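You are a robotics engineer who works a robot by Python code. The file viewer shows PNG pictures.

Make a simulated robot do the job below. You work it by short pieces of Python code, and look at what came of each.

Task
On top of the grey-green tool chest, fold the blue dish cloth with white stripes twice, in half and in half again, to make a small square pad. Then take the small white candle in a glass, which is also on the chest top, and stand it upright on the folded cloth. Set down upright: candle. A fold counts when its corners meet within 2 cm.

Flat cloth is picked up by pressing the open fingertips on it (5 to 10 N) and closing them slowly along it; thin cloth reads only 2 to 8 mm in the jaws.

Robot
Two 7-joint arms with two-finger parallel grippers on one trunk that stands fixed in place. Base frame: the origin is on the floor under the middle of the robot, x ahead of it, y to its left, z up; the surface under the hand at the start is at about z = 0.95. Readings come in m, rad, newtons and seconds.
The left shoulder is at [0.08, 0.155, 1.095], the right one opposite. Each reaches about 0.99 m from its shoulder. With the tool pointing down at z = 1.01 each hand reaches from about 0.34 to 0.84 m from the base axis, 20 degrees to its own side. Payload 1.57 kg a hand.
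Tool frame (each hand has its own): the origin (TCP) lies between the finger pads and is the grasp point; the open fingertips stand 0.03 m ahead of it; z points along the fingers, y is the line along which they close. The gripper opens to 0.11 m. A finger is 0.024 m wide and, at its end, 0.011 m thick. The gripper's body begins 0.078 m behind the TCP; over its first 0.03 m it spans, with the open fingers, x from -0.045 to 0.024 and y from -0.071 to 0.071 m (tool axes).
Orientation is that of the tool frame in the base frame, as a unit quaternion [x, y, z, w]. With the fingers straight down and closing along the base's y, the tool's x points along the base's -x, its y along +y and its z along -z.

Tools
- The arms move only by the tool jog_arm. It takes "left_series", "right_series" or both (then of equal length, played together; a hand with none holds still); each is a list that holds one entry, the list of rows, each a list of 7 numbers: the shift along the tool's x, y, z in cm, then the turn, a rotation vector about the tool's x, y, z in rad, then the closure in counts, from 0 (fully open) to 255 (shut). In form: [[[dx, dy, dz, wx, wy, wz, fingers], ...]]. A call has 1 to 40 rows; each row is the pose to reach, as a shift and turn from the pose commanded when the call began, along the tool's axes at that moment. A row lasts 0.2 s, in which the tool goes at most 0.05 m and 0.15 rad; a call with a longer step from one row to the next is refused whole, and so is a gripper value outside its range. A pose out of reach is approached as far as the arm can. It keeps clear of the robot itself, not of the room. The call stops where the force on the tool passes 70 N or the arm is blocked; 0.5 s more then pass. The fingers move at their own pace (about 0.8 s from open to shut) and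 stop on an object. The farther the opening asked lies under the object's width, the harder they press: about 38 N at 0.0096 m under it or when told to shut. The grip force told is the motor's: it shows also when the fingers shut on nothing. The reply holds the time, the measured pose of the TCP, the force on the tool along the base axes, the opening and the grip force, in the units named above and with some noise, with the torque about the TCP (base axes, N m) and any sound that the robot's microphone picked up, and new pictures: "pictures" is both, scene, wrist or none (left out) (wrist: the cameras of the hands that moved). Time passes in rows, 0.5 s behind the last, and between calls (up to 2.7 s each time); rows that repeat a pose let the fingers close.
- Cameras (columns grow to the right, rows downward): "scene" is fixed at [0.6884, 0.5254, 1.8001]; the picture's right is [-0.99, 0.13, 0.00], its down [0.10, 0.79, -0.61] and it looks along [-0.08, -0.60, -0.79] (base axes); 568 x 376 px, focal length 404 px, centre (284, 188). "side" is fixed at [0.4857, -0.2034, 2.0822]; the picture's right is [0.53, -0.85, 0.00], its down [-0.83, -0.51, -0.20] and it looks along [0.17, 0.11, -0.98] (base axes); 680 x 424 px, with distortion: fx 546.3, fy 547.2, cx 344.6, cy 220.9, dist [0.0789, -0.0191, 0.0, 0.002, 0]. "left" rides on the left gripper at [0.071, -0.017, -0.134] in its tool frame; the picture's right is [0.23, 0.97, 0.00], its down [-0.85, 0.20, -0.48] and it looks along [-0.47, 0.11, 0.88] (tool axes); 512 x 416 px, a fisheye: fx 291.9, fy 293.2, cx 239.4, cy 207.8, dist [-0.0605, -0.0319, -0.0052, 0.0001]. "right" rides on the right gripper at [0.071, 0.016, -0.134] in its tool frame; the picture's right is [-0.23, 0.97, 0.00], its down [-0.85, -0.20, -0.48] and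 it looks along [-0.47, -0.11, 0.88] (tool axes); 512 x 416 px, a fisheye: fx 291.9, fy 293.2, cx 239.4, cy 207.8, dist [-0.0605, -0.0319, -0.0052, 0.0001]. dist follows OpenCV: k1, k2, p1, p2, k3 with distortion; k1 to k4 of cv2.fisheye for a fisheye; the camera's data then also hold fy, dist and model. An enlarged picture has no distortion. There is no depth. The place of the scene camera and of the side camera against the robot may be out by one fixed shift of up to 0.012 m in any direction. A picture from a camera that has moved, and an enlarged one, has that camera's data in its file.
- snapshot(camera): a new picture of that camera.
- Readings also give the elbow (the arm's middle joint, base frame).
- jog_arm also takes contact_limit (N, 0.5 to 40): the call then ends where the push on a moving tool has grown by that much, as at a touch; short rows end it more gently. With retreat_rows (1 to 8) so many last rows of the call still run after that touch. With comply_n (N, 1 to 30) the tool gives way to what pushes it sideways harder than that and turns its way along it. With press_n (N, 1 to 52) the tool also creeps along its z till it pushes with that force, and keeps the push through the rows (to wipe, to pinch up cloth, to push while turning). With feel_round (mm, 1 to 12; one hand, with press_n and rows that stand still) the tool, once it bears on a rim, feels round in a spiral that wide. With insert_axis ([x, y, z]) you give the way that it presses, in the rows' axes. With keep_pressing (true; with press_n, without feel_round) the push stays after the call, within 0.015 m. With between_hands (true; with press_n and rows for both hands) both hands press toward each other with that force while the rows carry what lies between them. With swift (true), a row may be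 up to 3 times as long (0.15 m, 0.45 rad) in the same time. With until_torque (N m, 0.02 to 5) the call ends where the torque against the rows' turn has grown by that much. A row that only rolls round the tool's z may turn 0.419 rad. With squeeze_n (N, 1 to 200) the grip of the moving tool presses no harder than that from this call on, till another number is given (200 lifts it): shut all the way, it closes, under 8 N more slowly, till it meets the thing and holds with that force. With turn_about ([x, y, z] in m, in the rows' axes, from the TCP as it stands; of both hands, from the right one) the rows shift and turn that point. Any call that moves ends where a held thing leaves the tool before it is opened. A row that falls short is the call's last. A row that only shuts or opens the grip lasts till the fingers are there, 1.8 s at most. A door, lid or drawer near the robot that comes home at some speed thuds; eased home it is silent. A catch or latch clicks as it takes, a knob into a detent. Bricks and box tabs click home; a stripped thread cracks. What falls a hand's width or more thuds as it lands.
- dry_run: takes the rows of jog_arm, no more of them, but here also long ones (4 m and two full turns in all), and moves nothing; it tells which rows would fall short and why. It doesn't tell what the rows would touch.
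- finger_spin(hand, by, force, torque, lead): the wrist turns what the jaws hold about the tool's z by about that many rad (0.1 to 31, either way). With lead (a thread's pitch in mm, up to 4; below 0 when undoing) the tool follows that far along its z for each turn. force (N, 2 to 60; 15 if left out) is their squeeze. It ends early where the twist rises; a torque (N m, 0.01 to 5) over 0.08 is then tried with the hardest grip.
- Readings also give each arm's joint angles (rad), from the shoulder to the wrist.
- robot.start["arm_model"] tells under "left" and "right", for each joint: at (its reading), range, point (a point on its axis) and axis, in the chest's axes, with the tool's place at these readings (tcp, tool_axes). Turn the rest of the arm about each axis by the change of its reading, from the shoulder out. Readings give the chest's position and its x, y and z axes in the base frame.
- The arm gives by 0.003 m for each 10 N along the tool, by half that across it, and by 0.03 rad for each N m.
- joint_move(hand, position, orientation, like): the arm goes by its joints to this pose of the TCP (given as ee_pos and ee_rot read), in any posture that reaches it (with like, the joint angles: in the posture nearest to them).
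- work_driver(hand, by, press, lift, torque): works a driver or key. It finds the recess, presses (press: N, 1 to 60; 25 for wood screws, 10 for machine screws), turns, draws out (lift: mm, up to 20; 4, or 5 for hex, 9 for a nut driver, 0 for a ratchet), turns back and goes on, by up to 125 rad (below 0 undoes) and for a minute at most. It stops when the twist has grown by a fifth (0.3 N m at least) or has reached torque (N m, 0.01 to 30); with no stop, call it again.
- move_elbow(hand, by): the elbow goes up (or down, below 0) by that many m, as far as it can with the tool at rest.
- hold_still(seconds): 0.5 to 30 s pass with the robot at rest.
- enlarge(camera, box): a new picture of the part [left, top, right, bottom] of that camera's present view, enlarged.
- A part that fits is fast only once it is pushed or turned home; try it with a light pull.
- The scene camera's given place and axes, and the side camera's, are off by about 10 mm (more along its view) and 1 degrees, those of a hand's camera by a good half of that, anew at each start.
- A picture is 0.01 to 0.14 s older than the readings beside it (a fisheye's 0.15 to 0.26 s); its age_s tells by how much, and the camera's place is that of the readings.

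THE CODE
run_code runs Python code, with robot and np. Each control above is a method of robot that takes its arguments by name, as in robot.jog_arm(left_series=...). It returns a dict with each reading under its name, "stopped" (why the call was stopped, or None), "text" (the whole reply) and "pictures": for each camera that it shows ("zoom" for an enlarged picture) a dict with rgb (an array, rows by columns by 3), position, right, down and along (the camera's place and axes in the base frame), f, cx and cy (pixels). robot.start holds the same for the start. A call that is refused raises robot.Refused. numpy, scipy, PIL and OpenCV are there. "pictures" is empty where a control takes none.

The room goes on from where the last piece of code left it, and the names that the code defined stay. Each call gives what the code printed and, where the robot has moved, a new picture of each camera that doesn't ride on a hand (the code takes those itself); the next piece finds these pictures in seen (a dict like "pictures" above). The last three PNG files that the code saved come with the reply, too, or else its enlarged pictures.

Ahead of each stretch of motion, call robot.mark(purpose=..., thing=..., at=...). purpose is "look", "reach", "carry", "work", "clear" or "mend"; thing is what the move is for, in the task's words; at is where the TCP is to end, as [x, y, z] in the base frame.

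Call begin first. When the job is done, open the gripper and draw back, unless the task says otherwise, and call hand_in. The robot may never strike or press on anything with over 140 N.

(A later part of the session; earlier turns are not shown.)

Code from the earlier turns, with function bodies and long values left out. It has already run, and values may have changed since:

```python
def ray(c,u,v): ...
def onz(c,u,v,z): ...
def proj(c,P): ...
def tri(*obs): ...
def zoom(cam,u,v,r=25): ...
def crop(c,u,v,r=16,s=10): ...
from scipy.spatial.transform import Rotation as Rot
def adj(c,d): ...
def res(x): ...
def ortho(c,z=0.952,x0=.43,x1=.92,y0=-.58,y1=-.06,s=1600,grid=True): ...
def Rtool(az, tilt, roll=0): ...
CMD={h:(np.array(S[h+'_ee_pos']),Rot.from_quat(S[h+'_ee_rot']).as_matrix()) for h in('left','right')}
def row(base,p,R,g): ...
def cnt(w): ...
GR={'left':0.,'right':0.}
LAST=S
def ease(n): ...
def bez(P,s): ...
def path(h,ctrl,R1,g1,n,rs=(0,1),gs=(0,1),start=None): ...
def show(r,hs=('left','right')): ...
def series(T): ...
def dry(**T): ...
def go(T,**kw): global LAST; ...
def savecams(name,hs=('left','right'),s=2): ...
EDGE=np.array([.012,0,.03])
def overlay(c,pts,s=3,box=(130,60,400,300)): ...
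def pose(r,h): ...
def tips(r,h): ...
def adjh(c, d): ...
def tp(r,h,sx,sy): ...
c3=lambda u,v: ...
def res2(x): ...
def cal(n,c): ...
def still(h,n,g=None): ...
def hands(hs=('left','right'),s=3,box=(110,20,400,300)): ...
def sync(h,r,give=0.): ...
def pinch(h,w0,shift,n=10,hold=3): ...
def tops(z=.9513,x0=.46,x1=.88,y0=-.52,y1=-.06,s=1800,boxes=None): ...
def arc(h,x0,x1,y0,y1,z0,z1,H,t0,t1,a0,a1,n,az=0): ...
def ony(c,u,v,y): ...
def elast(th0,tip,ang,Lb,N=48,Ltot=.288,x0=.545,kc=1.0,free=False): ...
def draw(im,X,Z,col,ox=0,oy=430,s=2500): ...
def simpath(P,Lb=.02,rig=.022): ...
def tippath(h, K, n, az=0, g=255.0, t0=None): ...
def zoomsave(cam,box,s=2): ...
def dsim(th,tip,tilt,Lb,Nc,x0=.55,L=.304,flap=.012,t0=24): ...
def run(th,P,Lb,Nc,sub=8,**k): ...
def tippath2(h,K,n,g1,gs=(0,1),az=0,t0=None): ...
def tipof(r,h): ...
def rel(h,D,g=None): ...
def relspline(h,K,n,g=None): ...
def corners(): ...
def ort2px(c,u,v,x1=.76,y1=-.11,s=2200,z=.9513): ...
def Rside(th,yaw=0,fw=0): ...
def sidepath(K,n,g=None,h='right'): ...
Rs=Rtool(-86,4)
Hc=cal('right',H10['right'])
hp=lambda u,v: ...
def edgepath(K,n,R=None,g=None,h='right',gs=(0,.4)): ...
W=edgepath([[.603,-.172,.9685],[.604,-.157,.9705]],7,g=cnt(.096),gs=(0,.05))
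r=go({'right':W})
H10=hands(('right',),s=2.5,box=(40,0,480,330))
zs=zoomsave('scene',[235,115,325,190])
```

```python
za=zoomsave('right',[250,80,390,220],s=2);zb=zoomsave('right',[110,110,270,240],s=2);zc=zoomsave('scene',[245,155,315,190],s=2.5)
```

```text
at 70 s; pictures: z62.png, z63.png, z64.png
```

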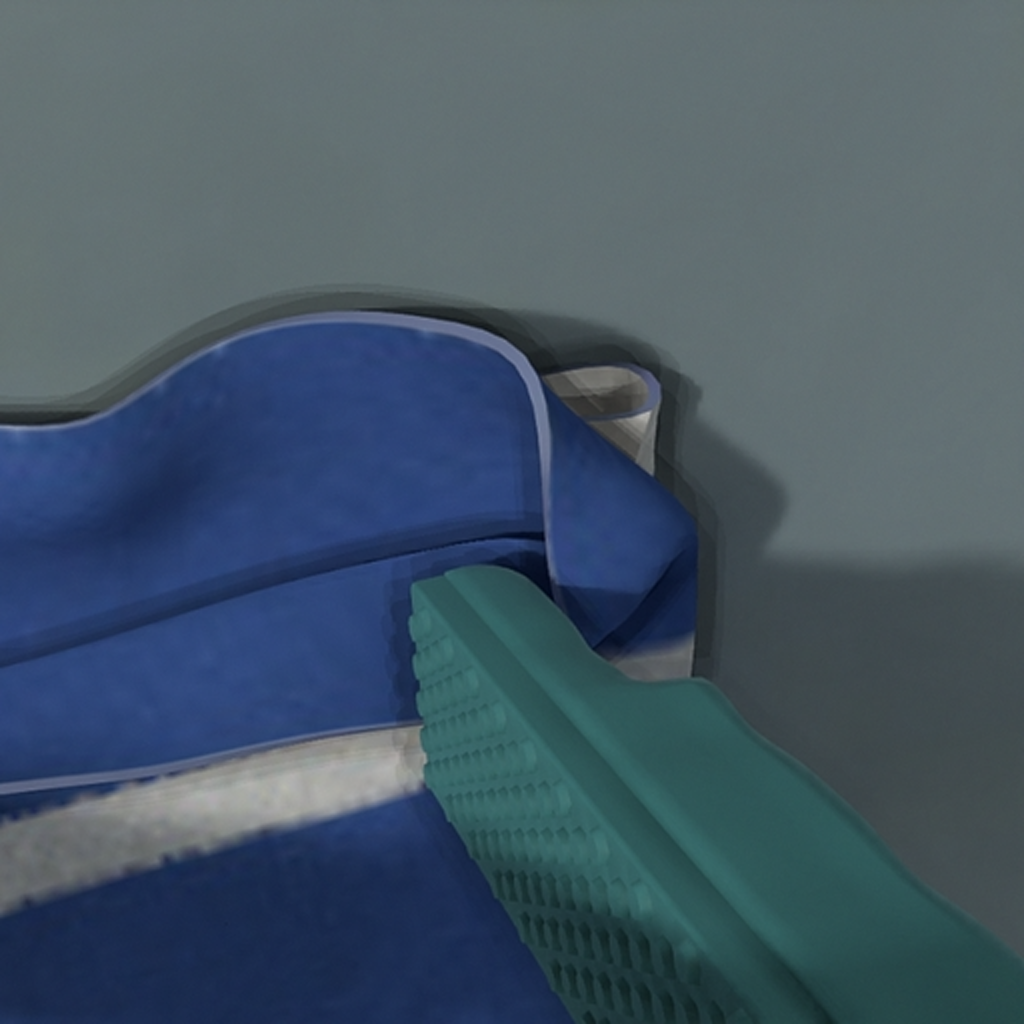

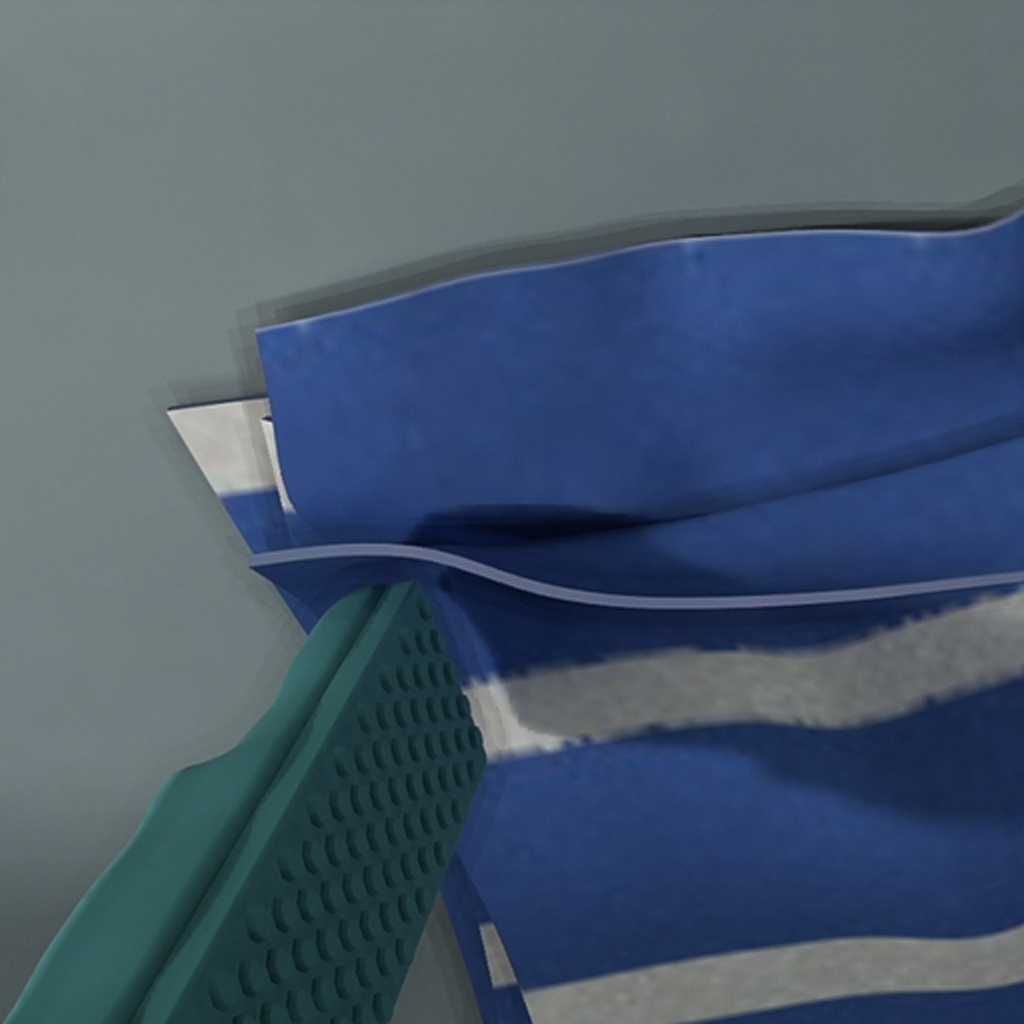

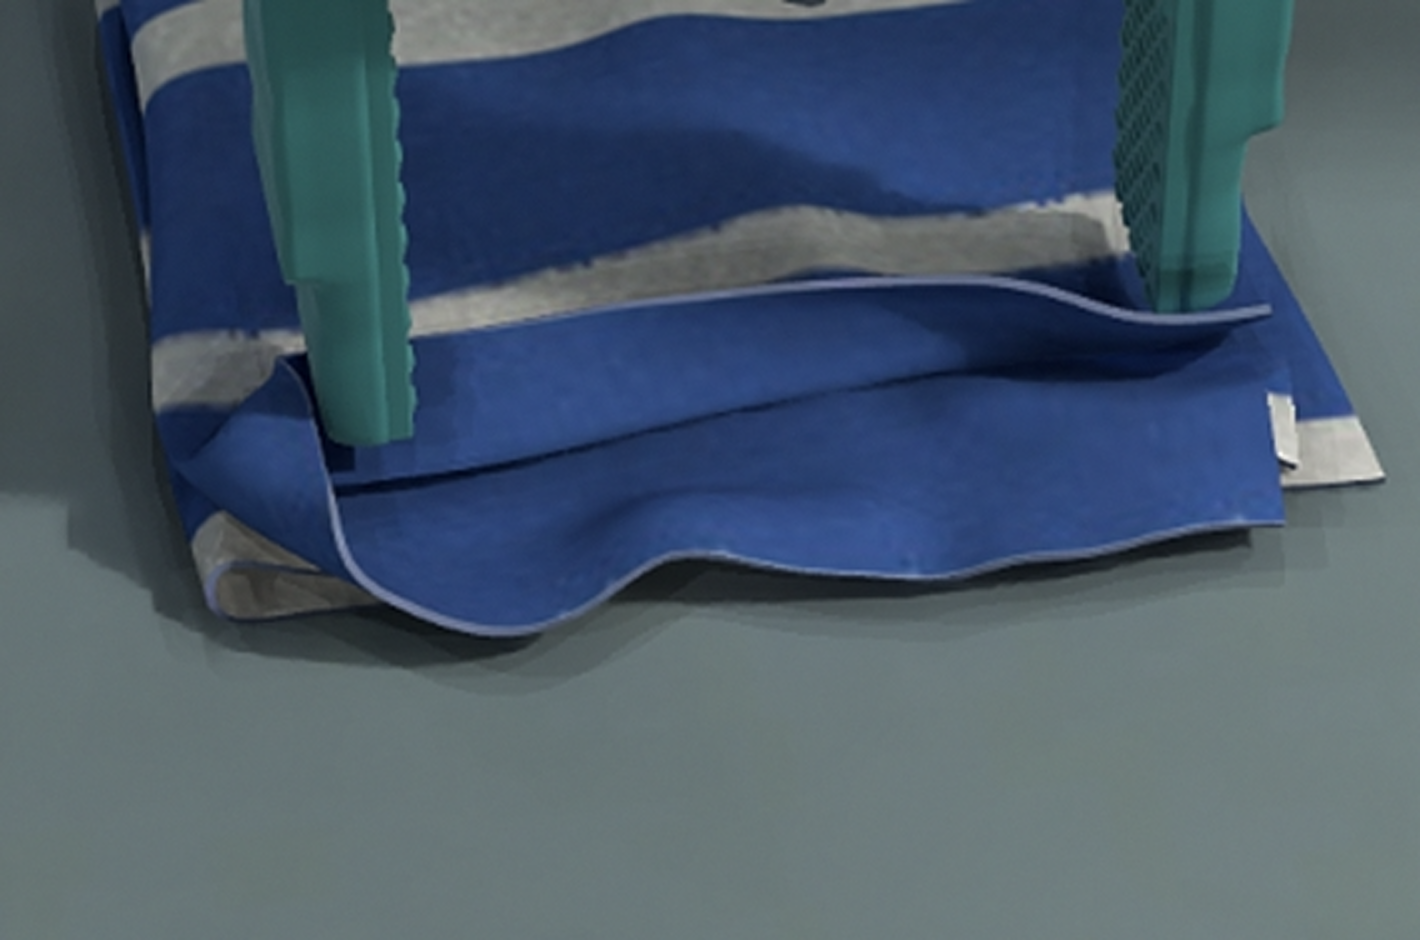

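```python
def T2(n,c,a_,b_,sa=2,sb=2.5,c2=None):
    P,e=tri((c,a_[0]/sa,a_[1]/sa),(zc if c2 is None else c2,b_[0]/sb,b_[1]/sb));print(n,P,round(e[0],4));return P
T2('far corner back tip',za,(594,648),(278,358));T2('far shoulder',za,(696,525),(175,465));T2('L3 lip far',za,(520,360),(350,575));T2('L3 lobe',za,(340,318),(500,635))
T2('bottom loop',za,(657,392),(210,595))
T2('L4 edge by far finger',za,(418,726),(415,338));T2('stripe6 back by far finger',za,(425,790),(412,299))
T2('N1 (L4 corner)',zb,(251,565),(1270,311));T2('N2 (L3 corner)',zb,(257,329),(1283,524));T2('N3',zb,(262,419),(1298,467));T2('N4',zb,(167,408),(1386,480))
T2('far fingertip',za,(412,583),(413,437));print(tips(LAST,'right'))
```

```text
far corner back tip [ 0.6686 -0.1575  0.9802] 0.0002
far shoulder [ 0.6829 -0.1519  0.9676] 0.0004
L3 lip far [ 0.6633 -0.1314  0.9684] 0.0009
L3 lobe [ 0.6466 -0.1262  0.9608] 0.0025
bottom loop [ 0.6811 -0.1403  0.9566] 0.0011
L4 edge by far finger [ 0.6517 -0.1644  0.9752] 0.0015
stripe6 back by far finger [ 0.6517 -0.1706  0.9766] 0.0021
N1 (L4 corner) [ 0.5414 -0.1531  0.9741] 0.0006
N2 (L3 corner) [ 0.5421 -0.1347  0.953 ] 0.0009
N3 [ 0.5381 -0.1457  0.9505] 0.0009
N4 [ 0.5268 -0.1435  0.9484] 0.001
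far fingertip [ 0.653  -0.1518  0.9696] 0.0007
[array([ 0.652 , -0.1528,  0.969 ]), array([ 0.5566, -0.1597,  0.969 ]), array([ 0.6537, -0.1767,  0.9707]), array([ 0.5583, -0.1836,  0.9707])]
at 70 s; pictures: none, as the robot has not moved
```

```python
W=edgepath([[.604,-.161,.980],[.606,-.176,.985],[.609,-.188,.980]],7,g=cnt(.106),gs=(.3,.5))
robot.mark(purpose='mend',thing='turned-back top edge of the blue dish cloth',at=W[-1][0].tolist())
r=go({'right':W});print(tipof(r,'right'))
za=zoomsave('right',[90,40,400,260],s=2.5);zc=zoomsave('scene',[243,145,318,190],s=2.5)
```

```text
t 71.6 stopped None
right p [ 0.6094 -0.1977  1.0082] cmd [ 0.6097 -0.1979  1.0108] rot err [-0.0024  0.001   0.0023] F [0.7, 0.2, 0.5] T [-0.01, 0.01, -0.02] w 0.1054 gf 0.1 q [-0.489, 0.578, -0.688, 1.693, 0.155, 0.953, 1.302] elbow [0.3013, -0.1151, 1.418]
[ 0.6087 -0.1879  0.9774]
at 72 s; pictures: scene, side, z65.png, z66.png
```

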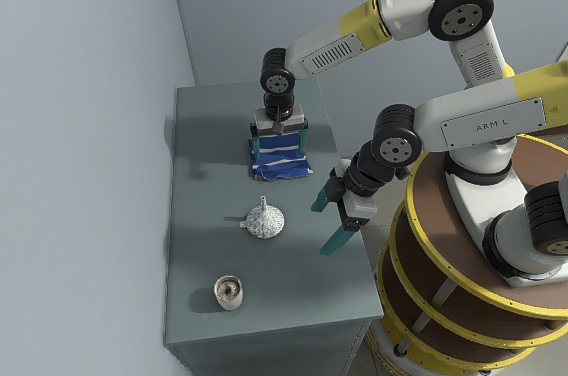

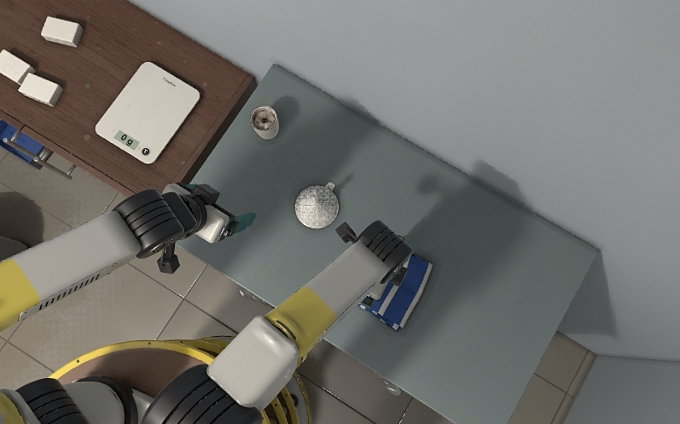

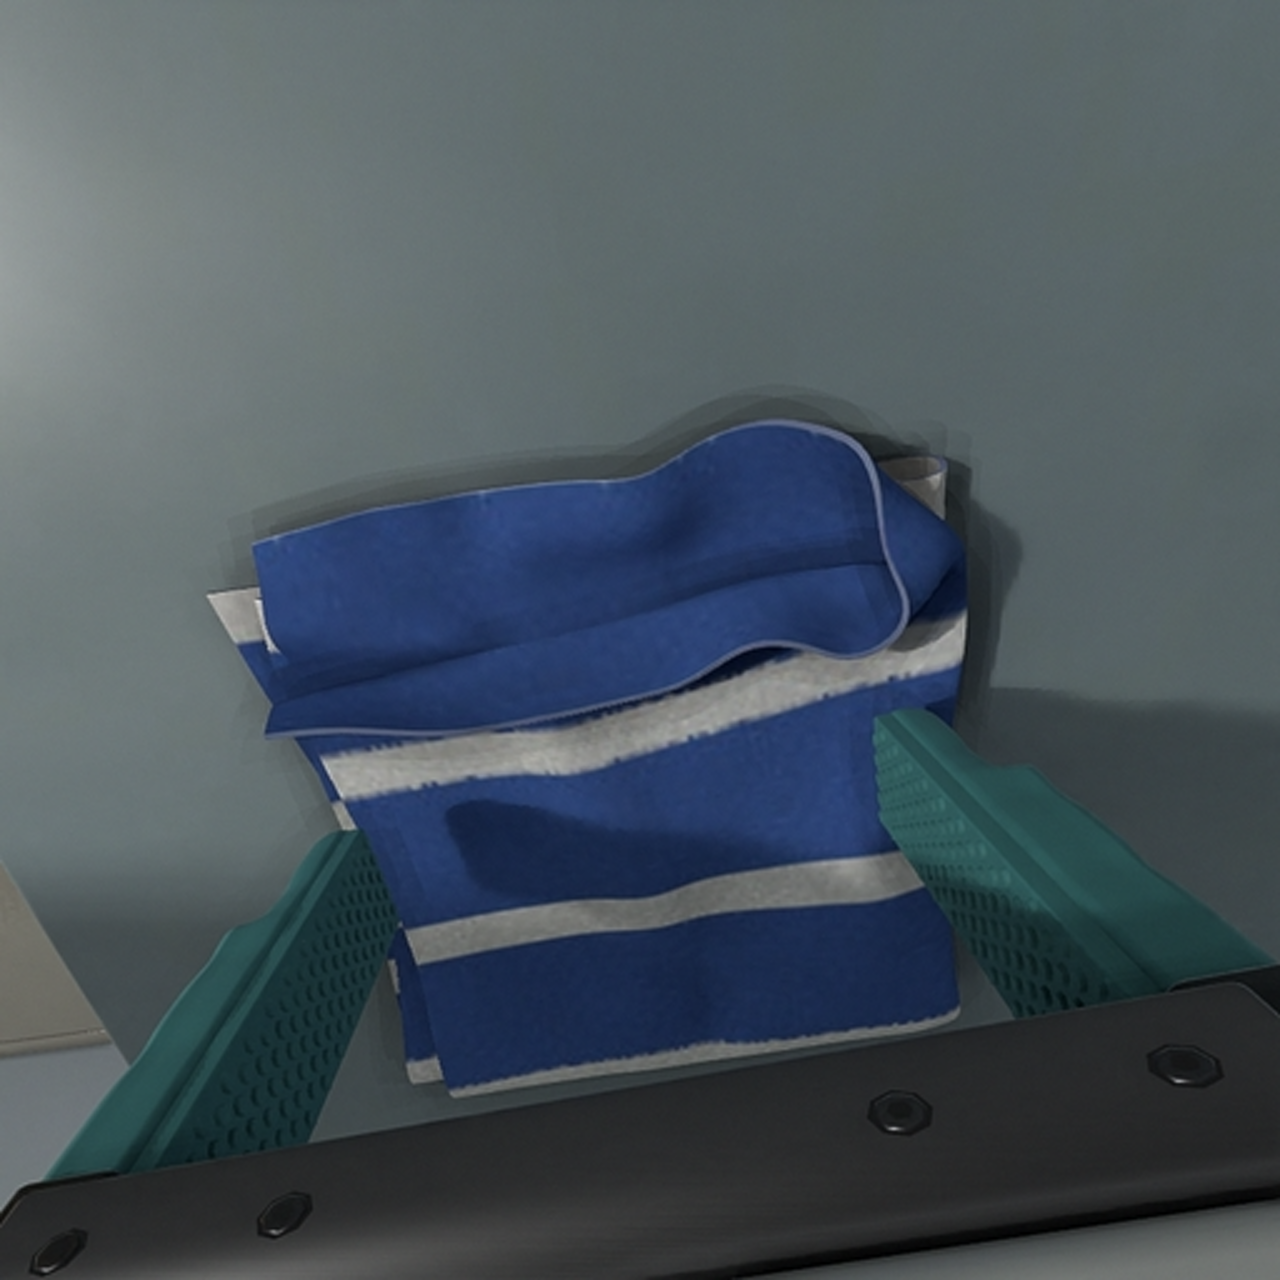

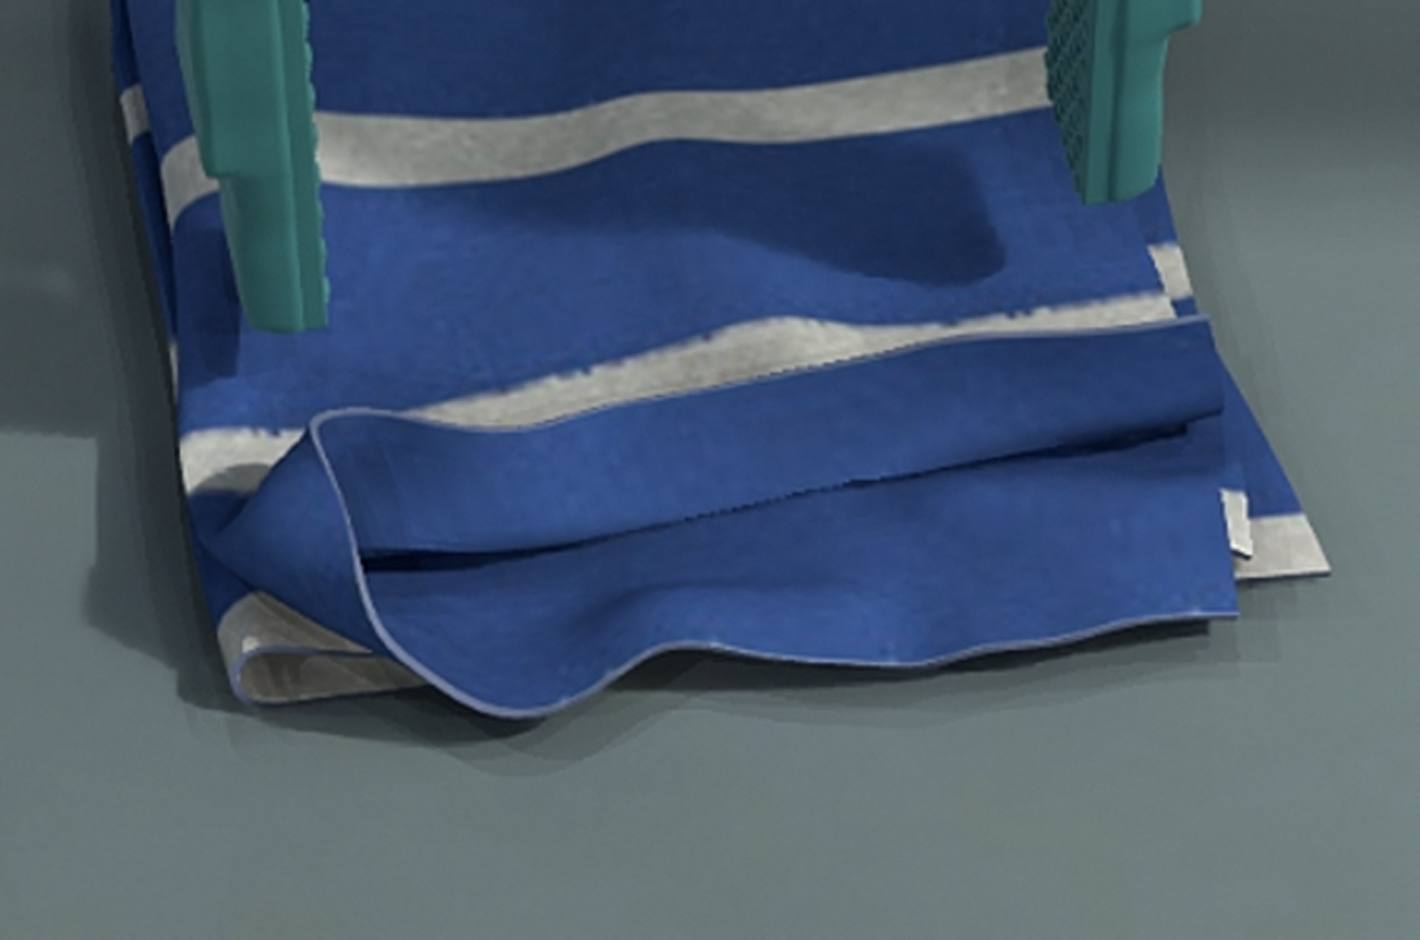

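```python
Rs2=Rot.from_euler('y',-3.2,degrees=True).as_matrix()@Rs
W=edgepath([[.607,-.187,.969],[.606,-.178,.9655],[.6055,-.162,.9655],[.605,-.146,.9675]],11,R=Rs2)
robot.mark(purpose='mend',thing='stroke out the top edge of the blue dish cloth',at=W[-1][0].tolist())
r=go({'right':W});print(tips(r,'right')[:2])
za=zoomsave('right',[90,40,400,260],s=2.5);zc=zoomsave('scene',[243,145,318,190],s=2.5)
```

```text
t 74.1 stopped None
right p [ 0.6037 -0.1567  0.9969] cmd [ 0.604  -0.1559  0.9983] rot err [-0.0019 -0.0011  0.0029] F [0.2, -0.5, 0.8] T [0.01, -0.03, 0.03] w 0.1054 gf 0.1 q [-0.583, 0.564, -0.688, 1.785, 0.157, 0.834, 1.382] elbow [0.2887, -0.0965, 1.4233]
[array([ 0.6572, -0.1431,  0.9691]), array([ 0.5523, -0.1507,  0.9631])]
at 74 s; pictures: scene, side, z67.png, z68.png
```

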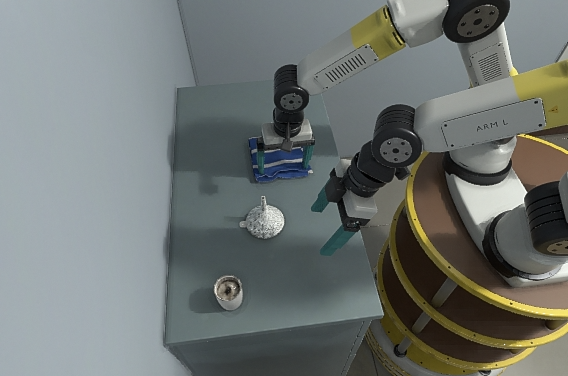

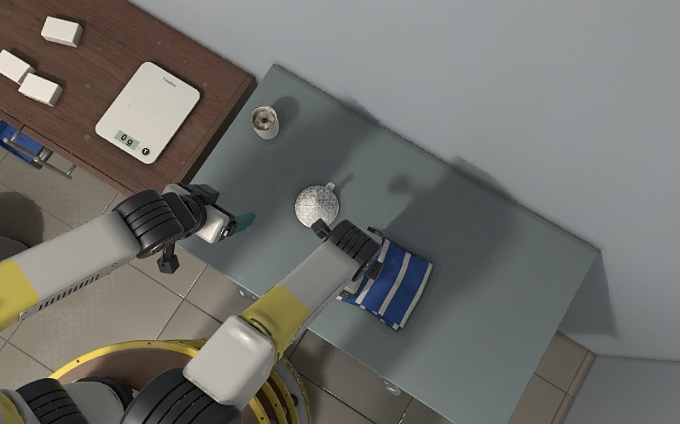

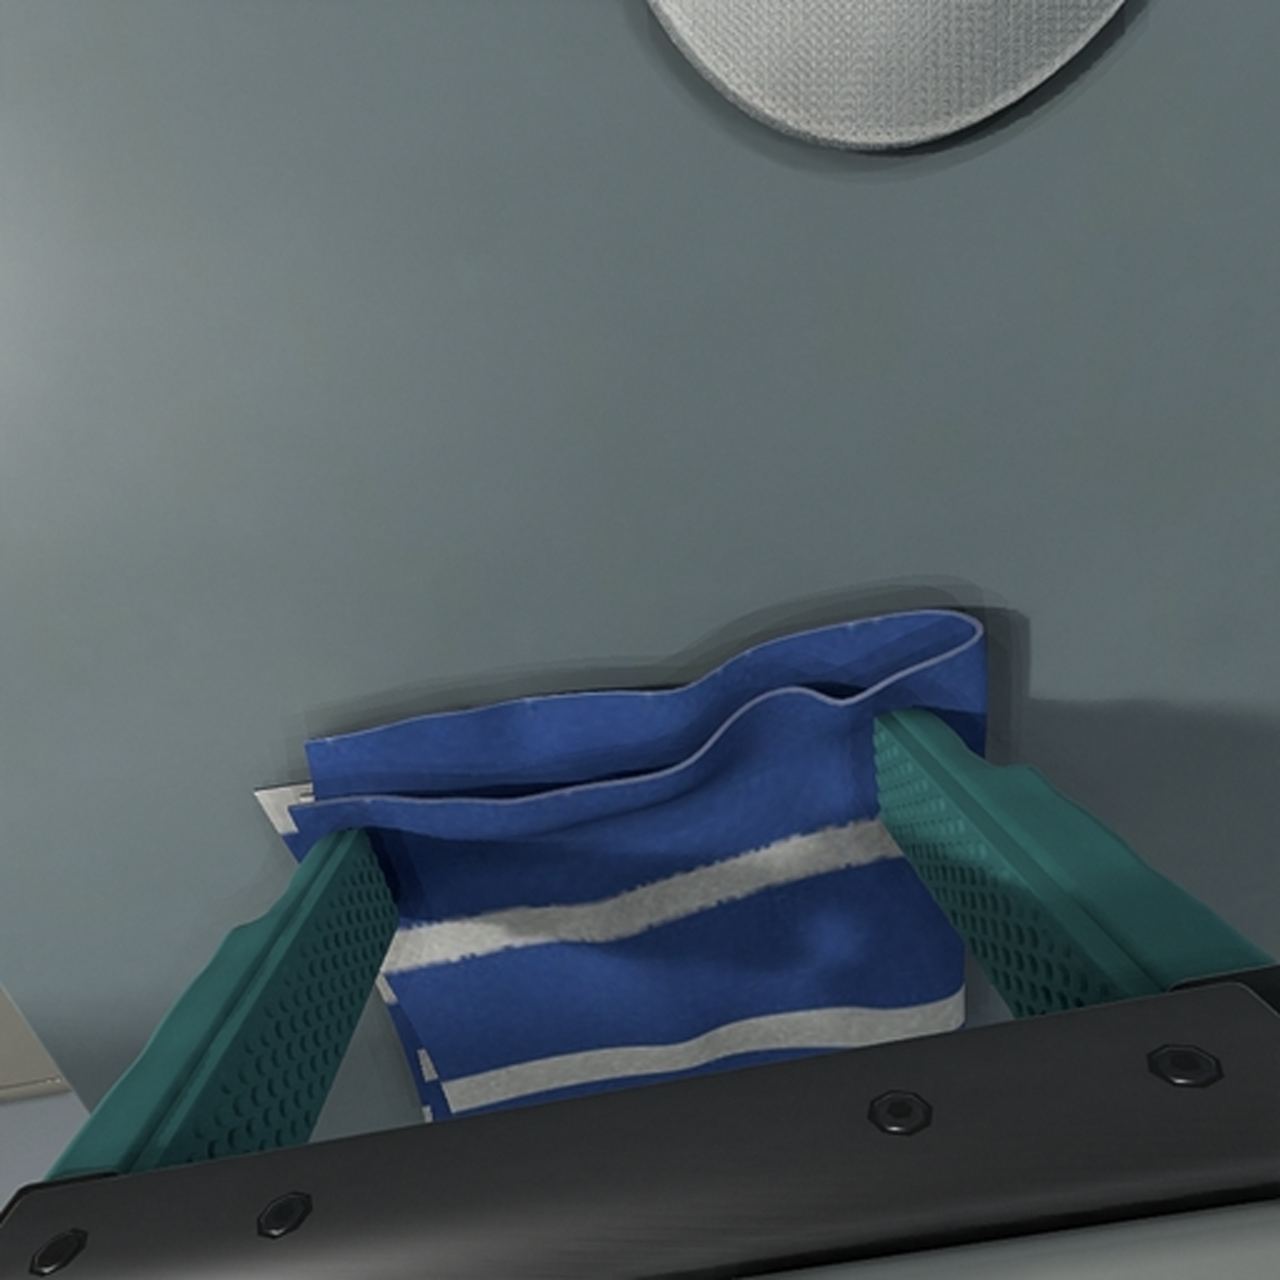

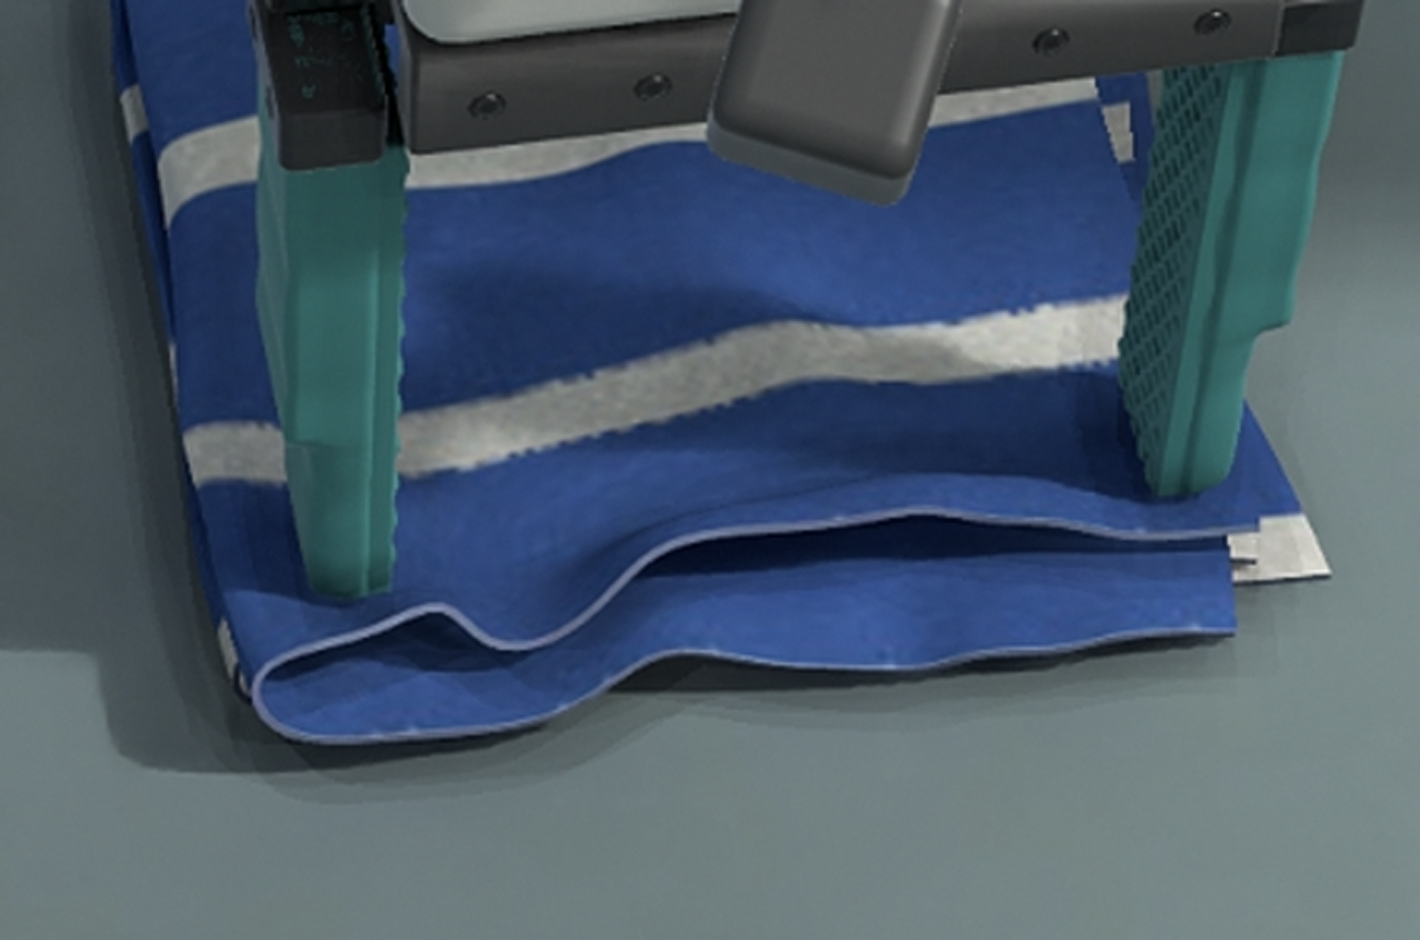

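```python
k=dict(sa=2.5,sb=2.5)
N1=T2('N1 (L4 corner)',za,(289,806),(1258,531),**k);N2=T2('N2 (L3 corner)',za,(305,743),(1235,634),**k);N3=T2('N3',za,(301,796),(1255,563),**k);N4=T2('N4',za,(253,789),(1331,575),**k)
FT=T2('far top loop',za,(982,630),(255,695),**k)
FB=np.array([.6811,-.1403,.9566])
import itertools
P={'N1':N1,'N2':N2,'N3':N3,'N4':N4}
for a_,b_ in itertools.combinations(P,2): print(a_,b_,P[a_]-P[b_],round(np.linalg.norm(P[a_]-P[b_]),4))
print('far',FT-FB,np.linalg.norm(FT-FB))
O=tops(x1=.73,x0=.48,s=2800,y0=-.36,y1=-.07)
```

```text
N1 (L4 corner) [ 0.5366 -0.1473  0.9554] 0.0006
N2 (L3 corner) [ 0.5411 -0.1377  0.9452] 0.0006
N3 [ 0.5363 -0.1495  0.9457] 0.0006
N4 [ 0.526  -0.1464  0.9448] 0.0008
far top loop [ 0.6788 -0.1296  0.9672] 0.0015
N1 N2 [-0.0045 -0.0096  0.0102] 0.0148
N1 N3 [0.0004 0.0022 0.0097] 0.01
N1 N4 [ 0.0106 -0.0009  0.0106] 0.0151
N2 N3 [ 0.0048  0.0118 -0.0005] 0.0128
N2 N4 [0.0151 0.0087 0.0004] 0.0174
N3 N4 [ 0.0103 -0.0031  0.0009] 0.0107
far [-0.0023  0.0107  0.0106] 0.015238240201605508
at 74 s; pictures: top69.png
```

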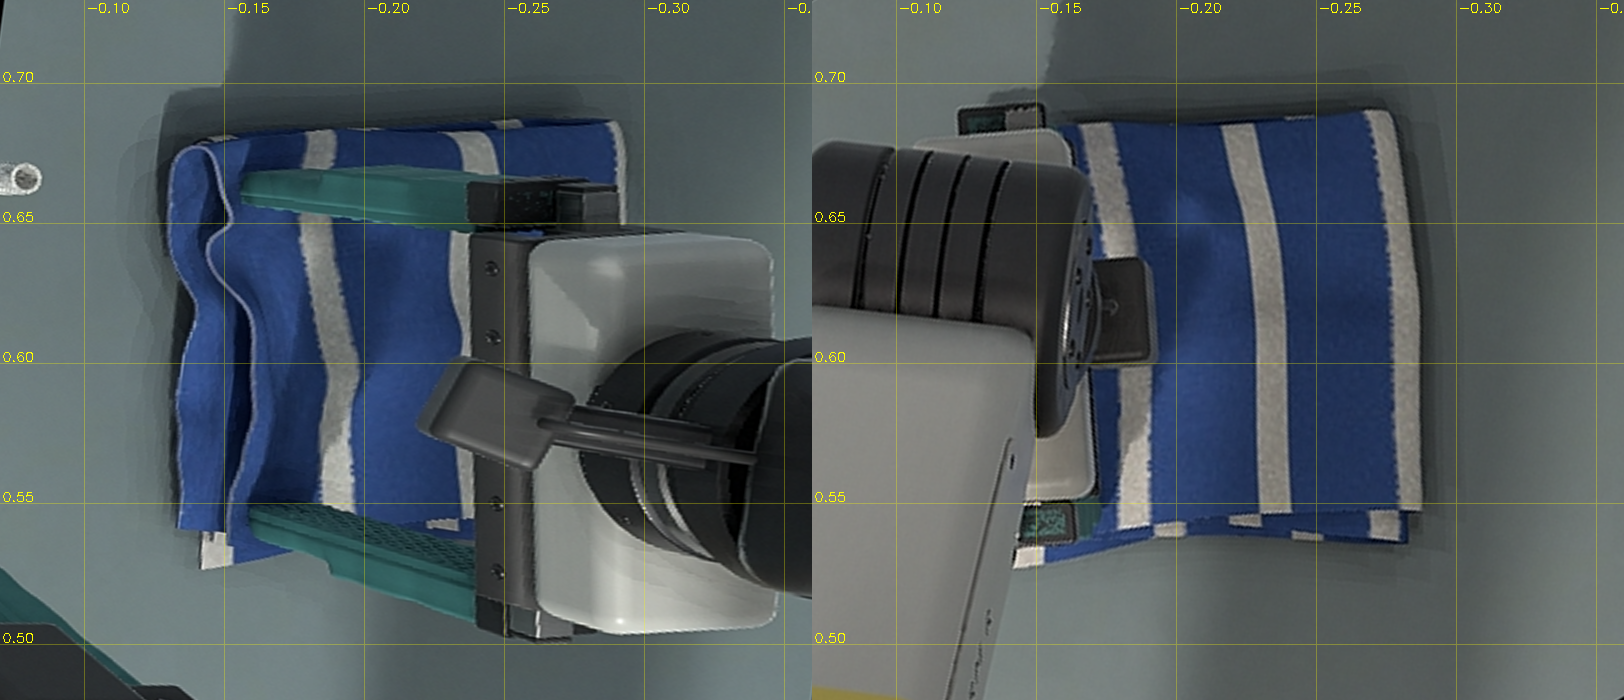

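```python
Rs3=Rtool(-88,2)
p0=CMD['right'][0]+CMD['right'][1]@EDGE
W=path('right',[p0+[.001,.006,-.002]-Rs3@EDGE,p0+[.001,.006,-.0105]-Rs3@EDGE],Rs3,GR['right'],5,rs=(.2,1))
robot.mark(purpose='work',thing='press the corners of the folded blue dish cloth flat',at=W[-1][0].tolist())
r=go({'right':W})
r=go({'right':still('right',6)},press_n=10);print(tips(r,'right')[:2])
za0=zoomsave('right',[90,40,400,260],s=2)
sync('right',LAST,.003)
W=rel('right',[[0,-.004*e*e,.04*e] for e in ease(5)])
robot.mark(purpose='clear',thing='folded blue dish cloth',at=W[-1][0].tolist())
r=go({'right':W})
za=zoomsave('right',[110,30,380,230],s=2.5);zc=zoomsave('scene',[243,145,318,190],s=2.5)
```

```text
t 75.5 stopped None
right p [ 0.6059 -0.1498  0.987 ] cmd [ 0.6064 -0.1509  0.9874] rot err [-0.0018 -0.0021  0.0076] F [-0.1, -0.8, 0.8] T [-0.01, -0.04, 0.0] w 0.1054 gf 0.1 q [-0.538, 0.606, -0.658, 1.735, 0.202, 0.904, 1.377] elbow [0.3076, -0.0961, 1.4131]
t 76.9 stopped None
right p [ 0.6063 -0.1498  0.9836] cmd [ 0.6064 -0.1509  0.9874] rot err [-0.0033  0.0021  0.0061] F [-1.0, -0.9, 10.5] T [0.04, 0.17, -0.05] w 0.1054 gf 0.1 q [-0.532, 0.613, -0.654, 1.73, 0.206, 0.906, 1.375] elbow [0.3065, -0.0968, 1.4108]
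[array([ 0.6584, -0.1368,  0.953 ]), array([ 0.5531, -0.1411,  0.9533])]
t 78.2 stopped None
right p [ 0.6052 -0.1534  1.0202] cmd [ 0.6063 -0.1539  1.0206] rot err [-0.0018 -0.0022  0.0047] F [0.2, 0.3, 0.3] T [0.02, 0.0, -0.01] w 0.1054 gf 0.0 q [-0.555, 0.562, -0.677, 1.698, 0.173, 0.981, 1.393] elbow [0.2924, -0.1033, 1.425]
at 78 s; pictures: scene, side, z70.png, z71.png, z72.png
```

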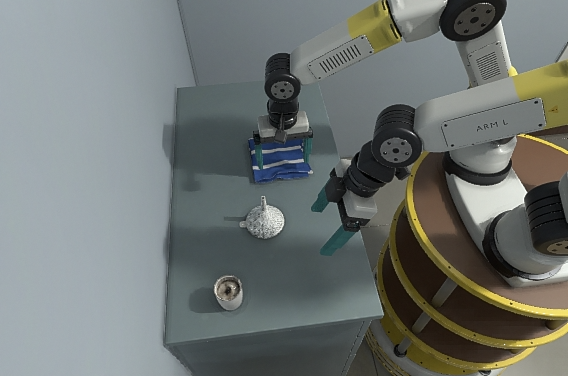

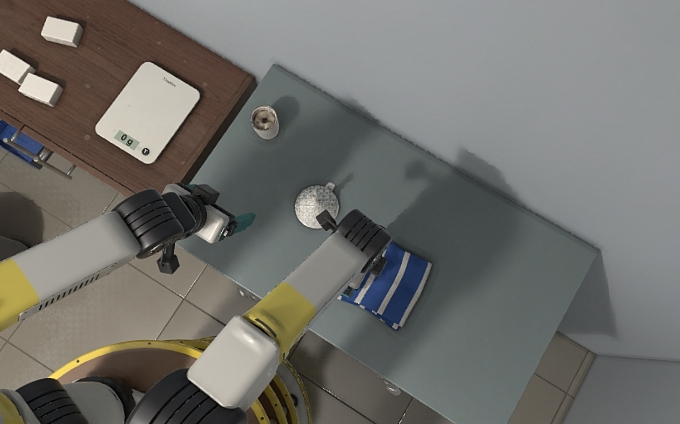

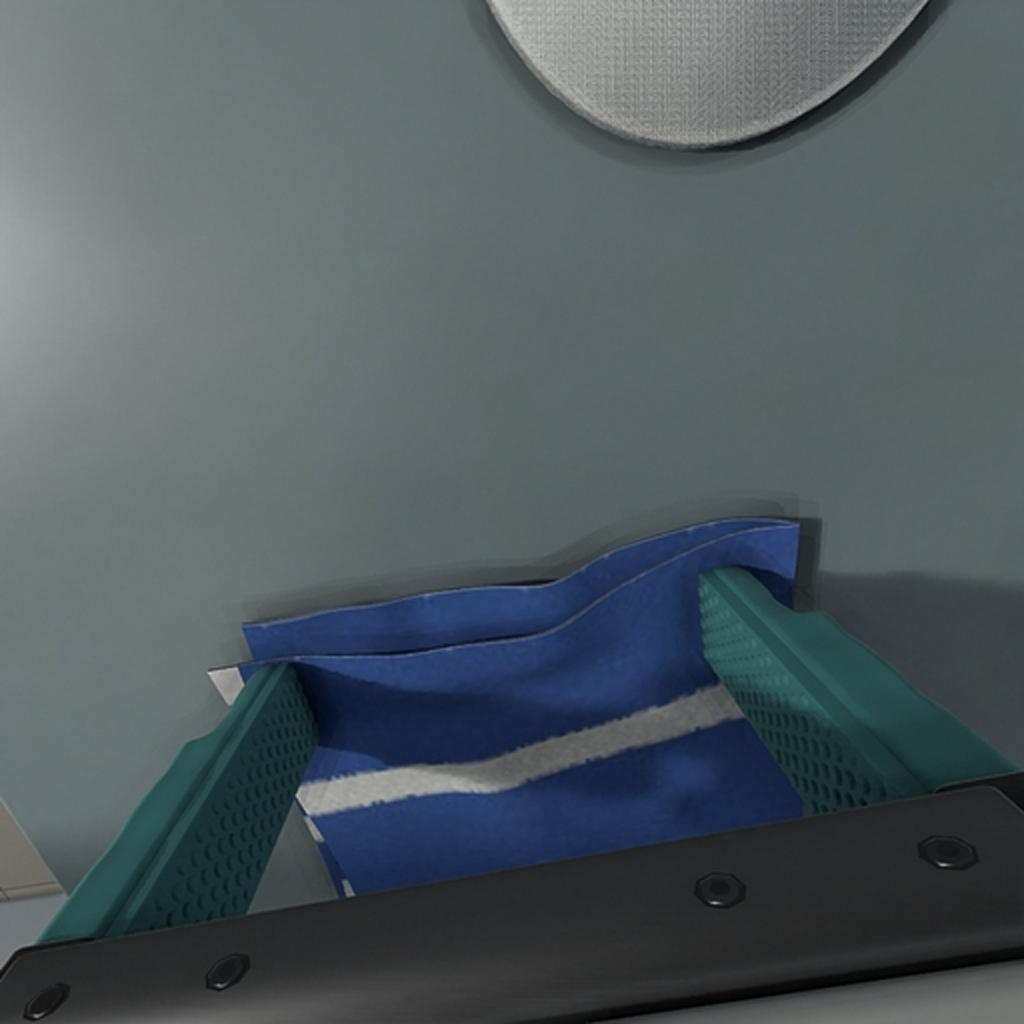

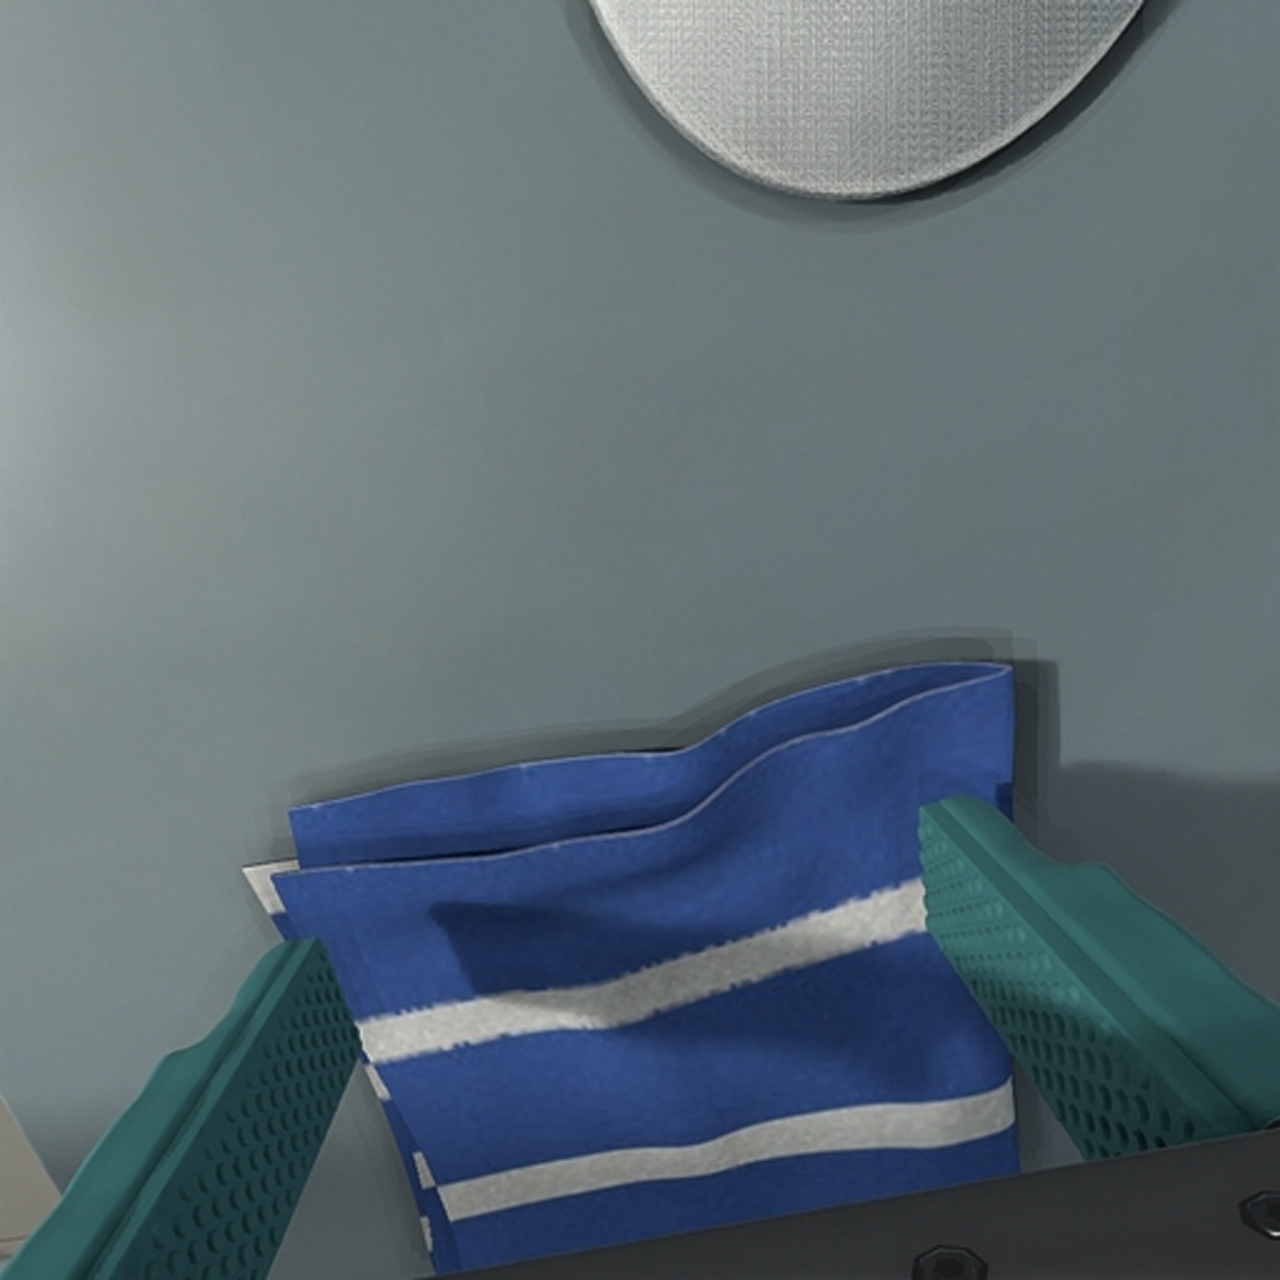

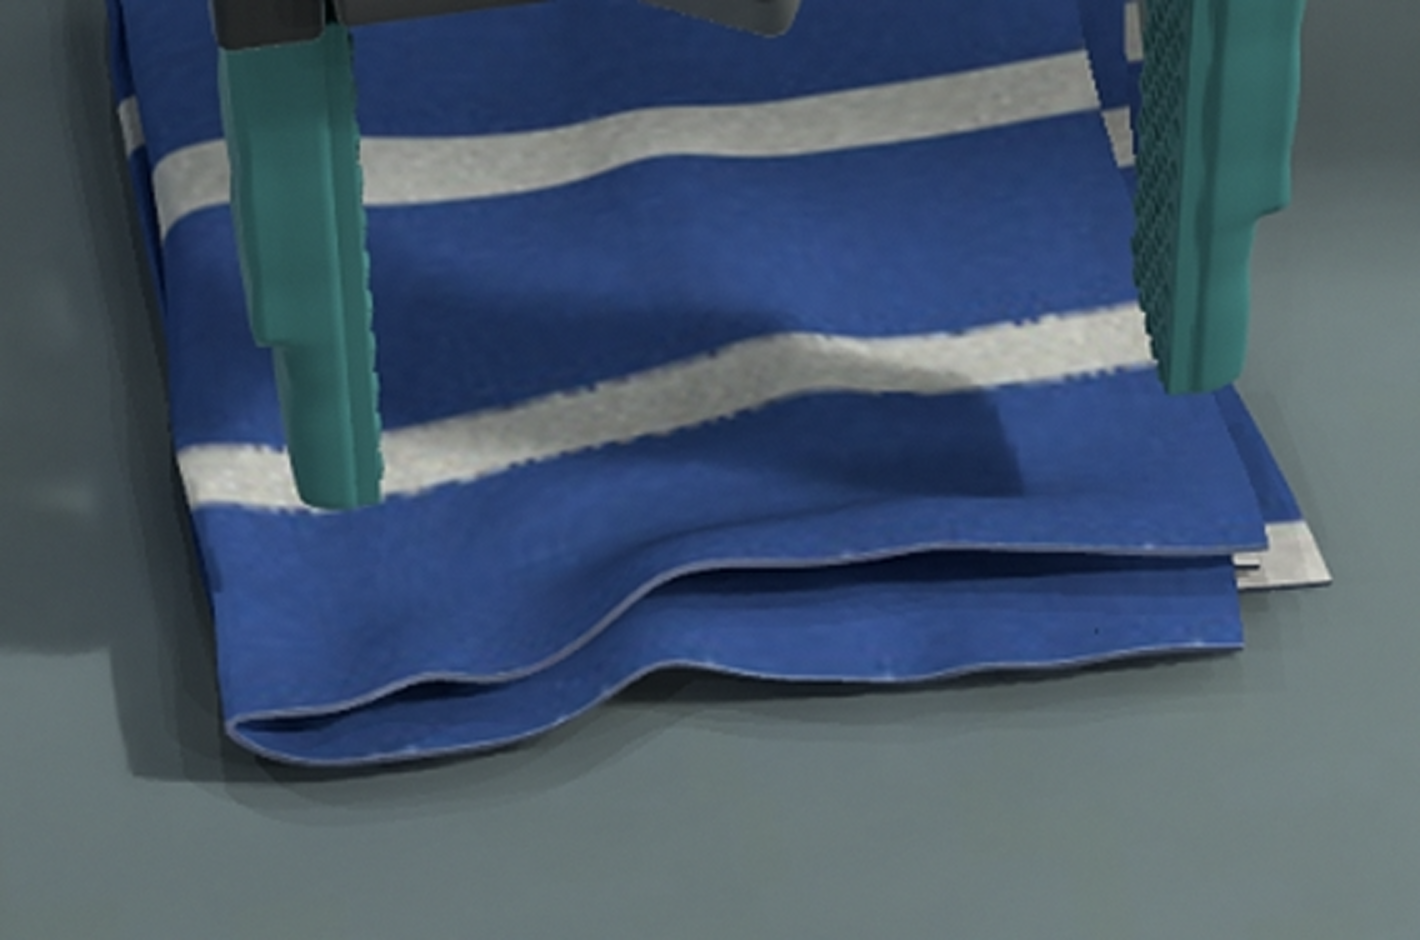

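```python
N1=T2('N1 (L4 corner)',za,(273,875),(1267,548),**k);N2=T2('N2 (L3 corner)',za,(289,811),(1243,648),**k);N4=T2('N4',za,(243,867),(1332,581),**k)
FT=T2('far top loop',za,(1013,668),(228,727),**k)
print('N3 scene',onz(zc,1259/2.5,567/2.5,.953),'N4 scene',onz(zc,1332/2.5,581/2.5,.951),'N2 scene',[onz(zc,1243/2.5,648/2.5,zv) for zv in(.951,.953)])
print('N4 hand',onz(za,243/2.5,867/2.5,.951),'N2 hand',[onz(za,289/2.5,811/2.5,zv) for zv in(.951,.953)])
P={'N1':N1,'N2':N2,'N4':N4}
for a_,b_ in itertools.combinations(P,2): print(a_,b_,P[a_]-P[b_],round(np.linalg.norm(P[a_]-P[b_]),4))
print('far',FT-FB,np.linalg.norm(FT-FB))
O=tops(x1=.73,x0=.48,s=2800,y0=-.36,y1=-.07)
```

```text
N1 (L4 corner) [ 0.5352 -0.1442  0.9563] 0.0004
N2 (L3 corner) [ 0.5398 -0.1343  0.947 ] 0.0004
N4 [ 0.5256 -0.1445  0.947 ] 0.0002
far top loop [ 0.6829 -0.1285  0.9617] 0.0013
N3 scene [ 0.5366 -0.1433  0.953 ] N4 scene [ 0.5266 -0.1411  0.951 ] N2 scene [array([ 0.5409, -0.1309,  0.951 ]), array([ 0.5412, -0.1294,  0.953 ])]
N4 hand [ 0.5271 -0.1433  0.951 ] N2 hand [array([ 0.5409, -0.1334,  0.951 ]), array([ 0.5416, -0.1328,  0.953 ])]
N1 N2 [-0.0046 -0.0099  0.0093] 0.0143
N1 N4 [0.0096 0.0003 0.0093] 0.0134
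N2 N4 [0.0142 0.0102 0.0001] 0.0175
far [0.0018 0.0118 0.0051] 0.012959351104479473
at 78 s; pictures: top73.png
```

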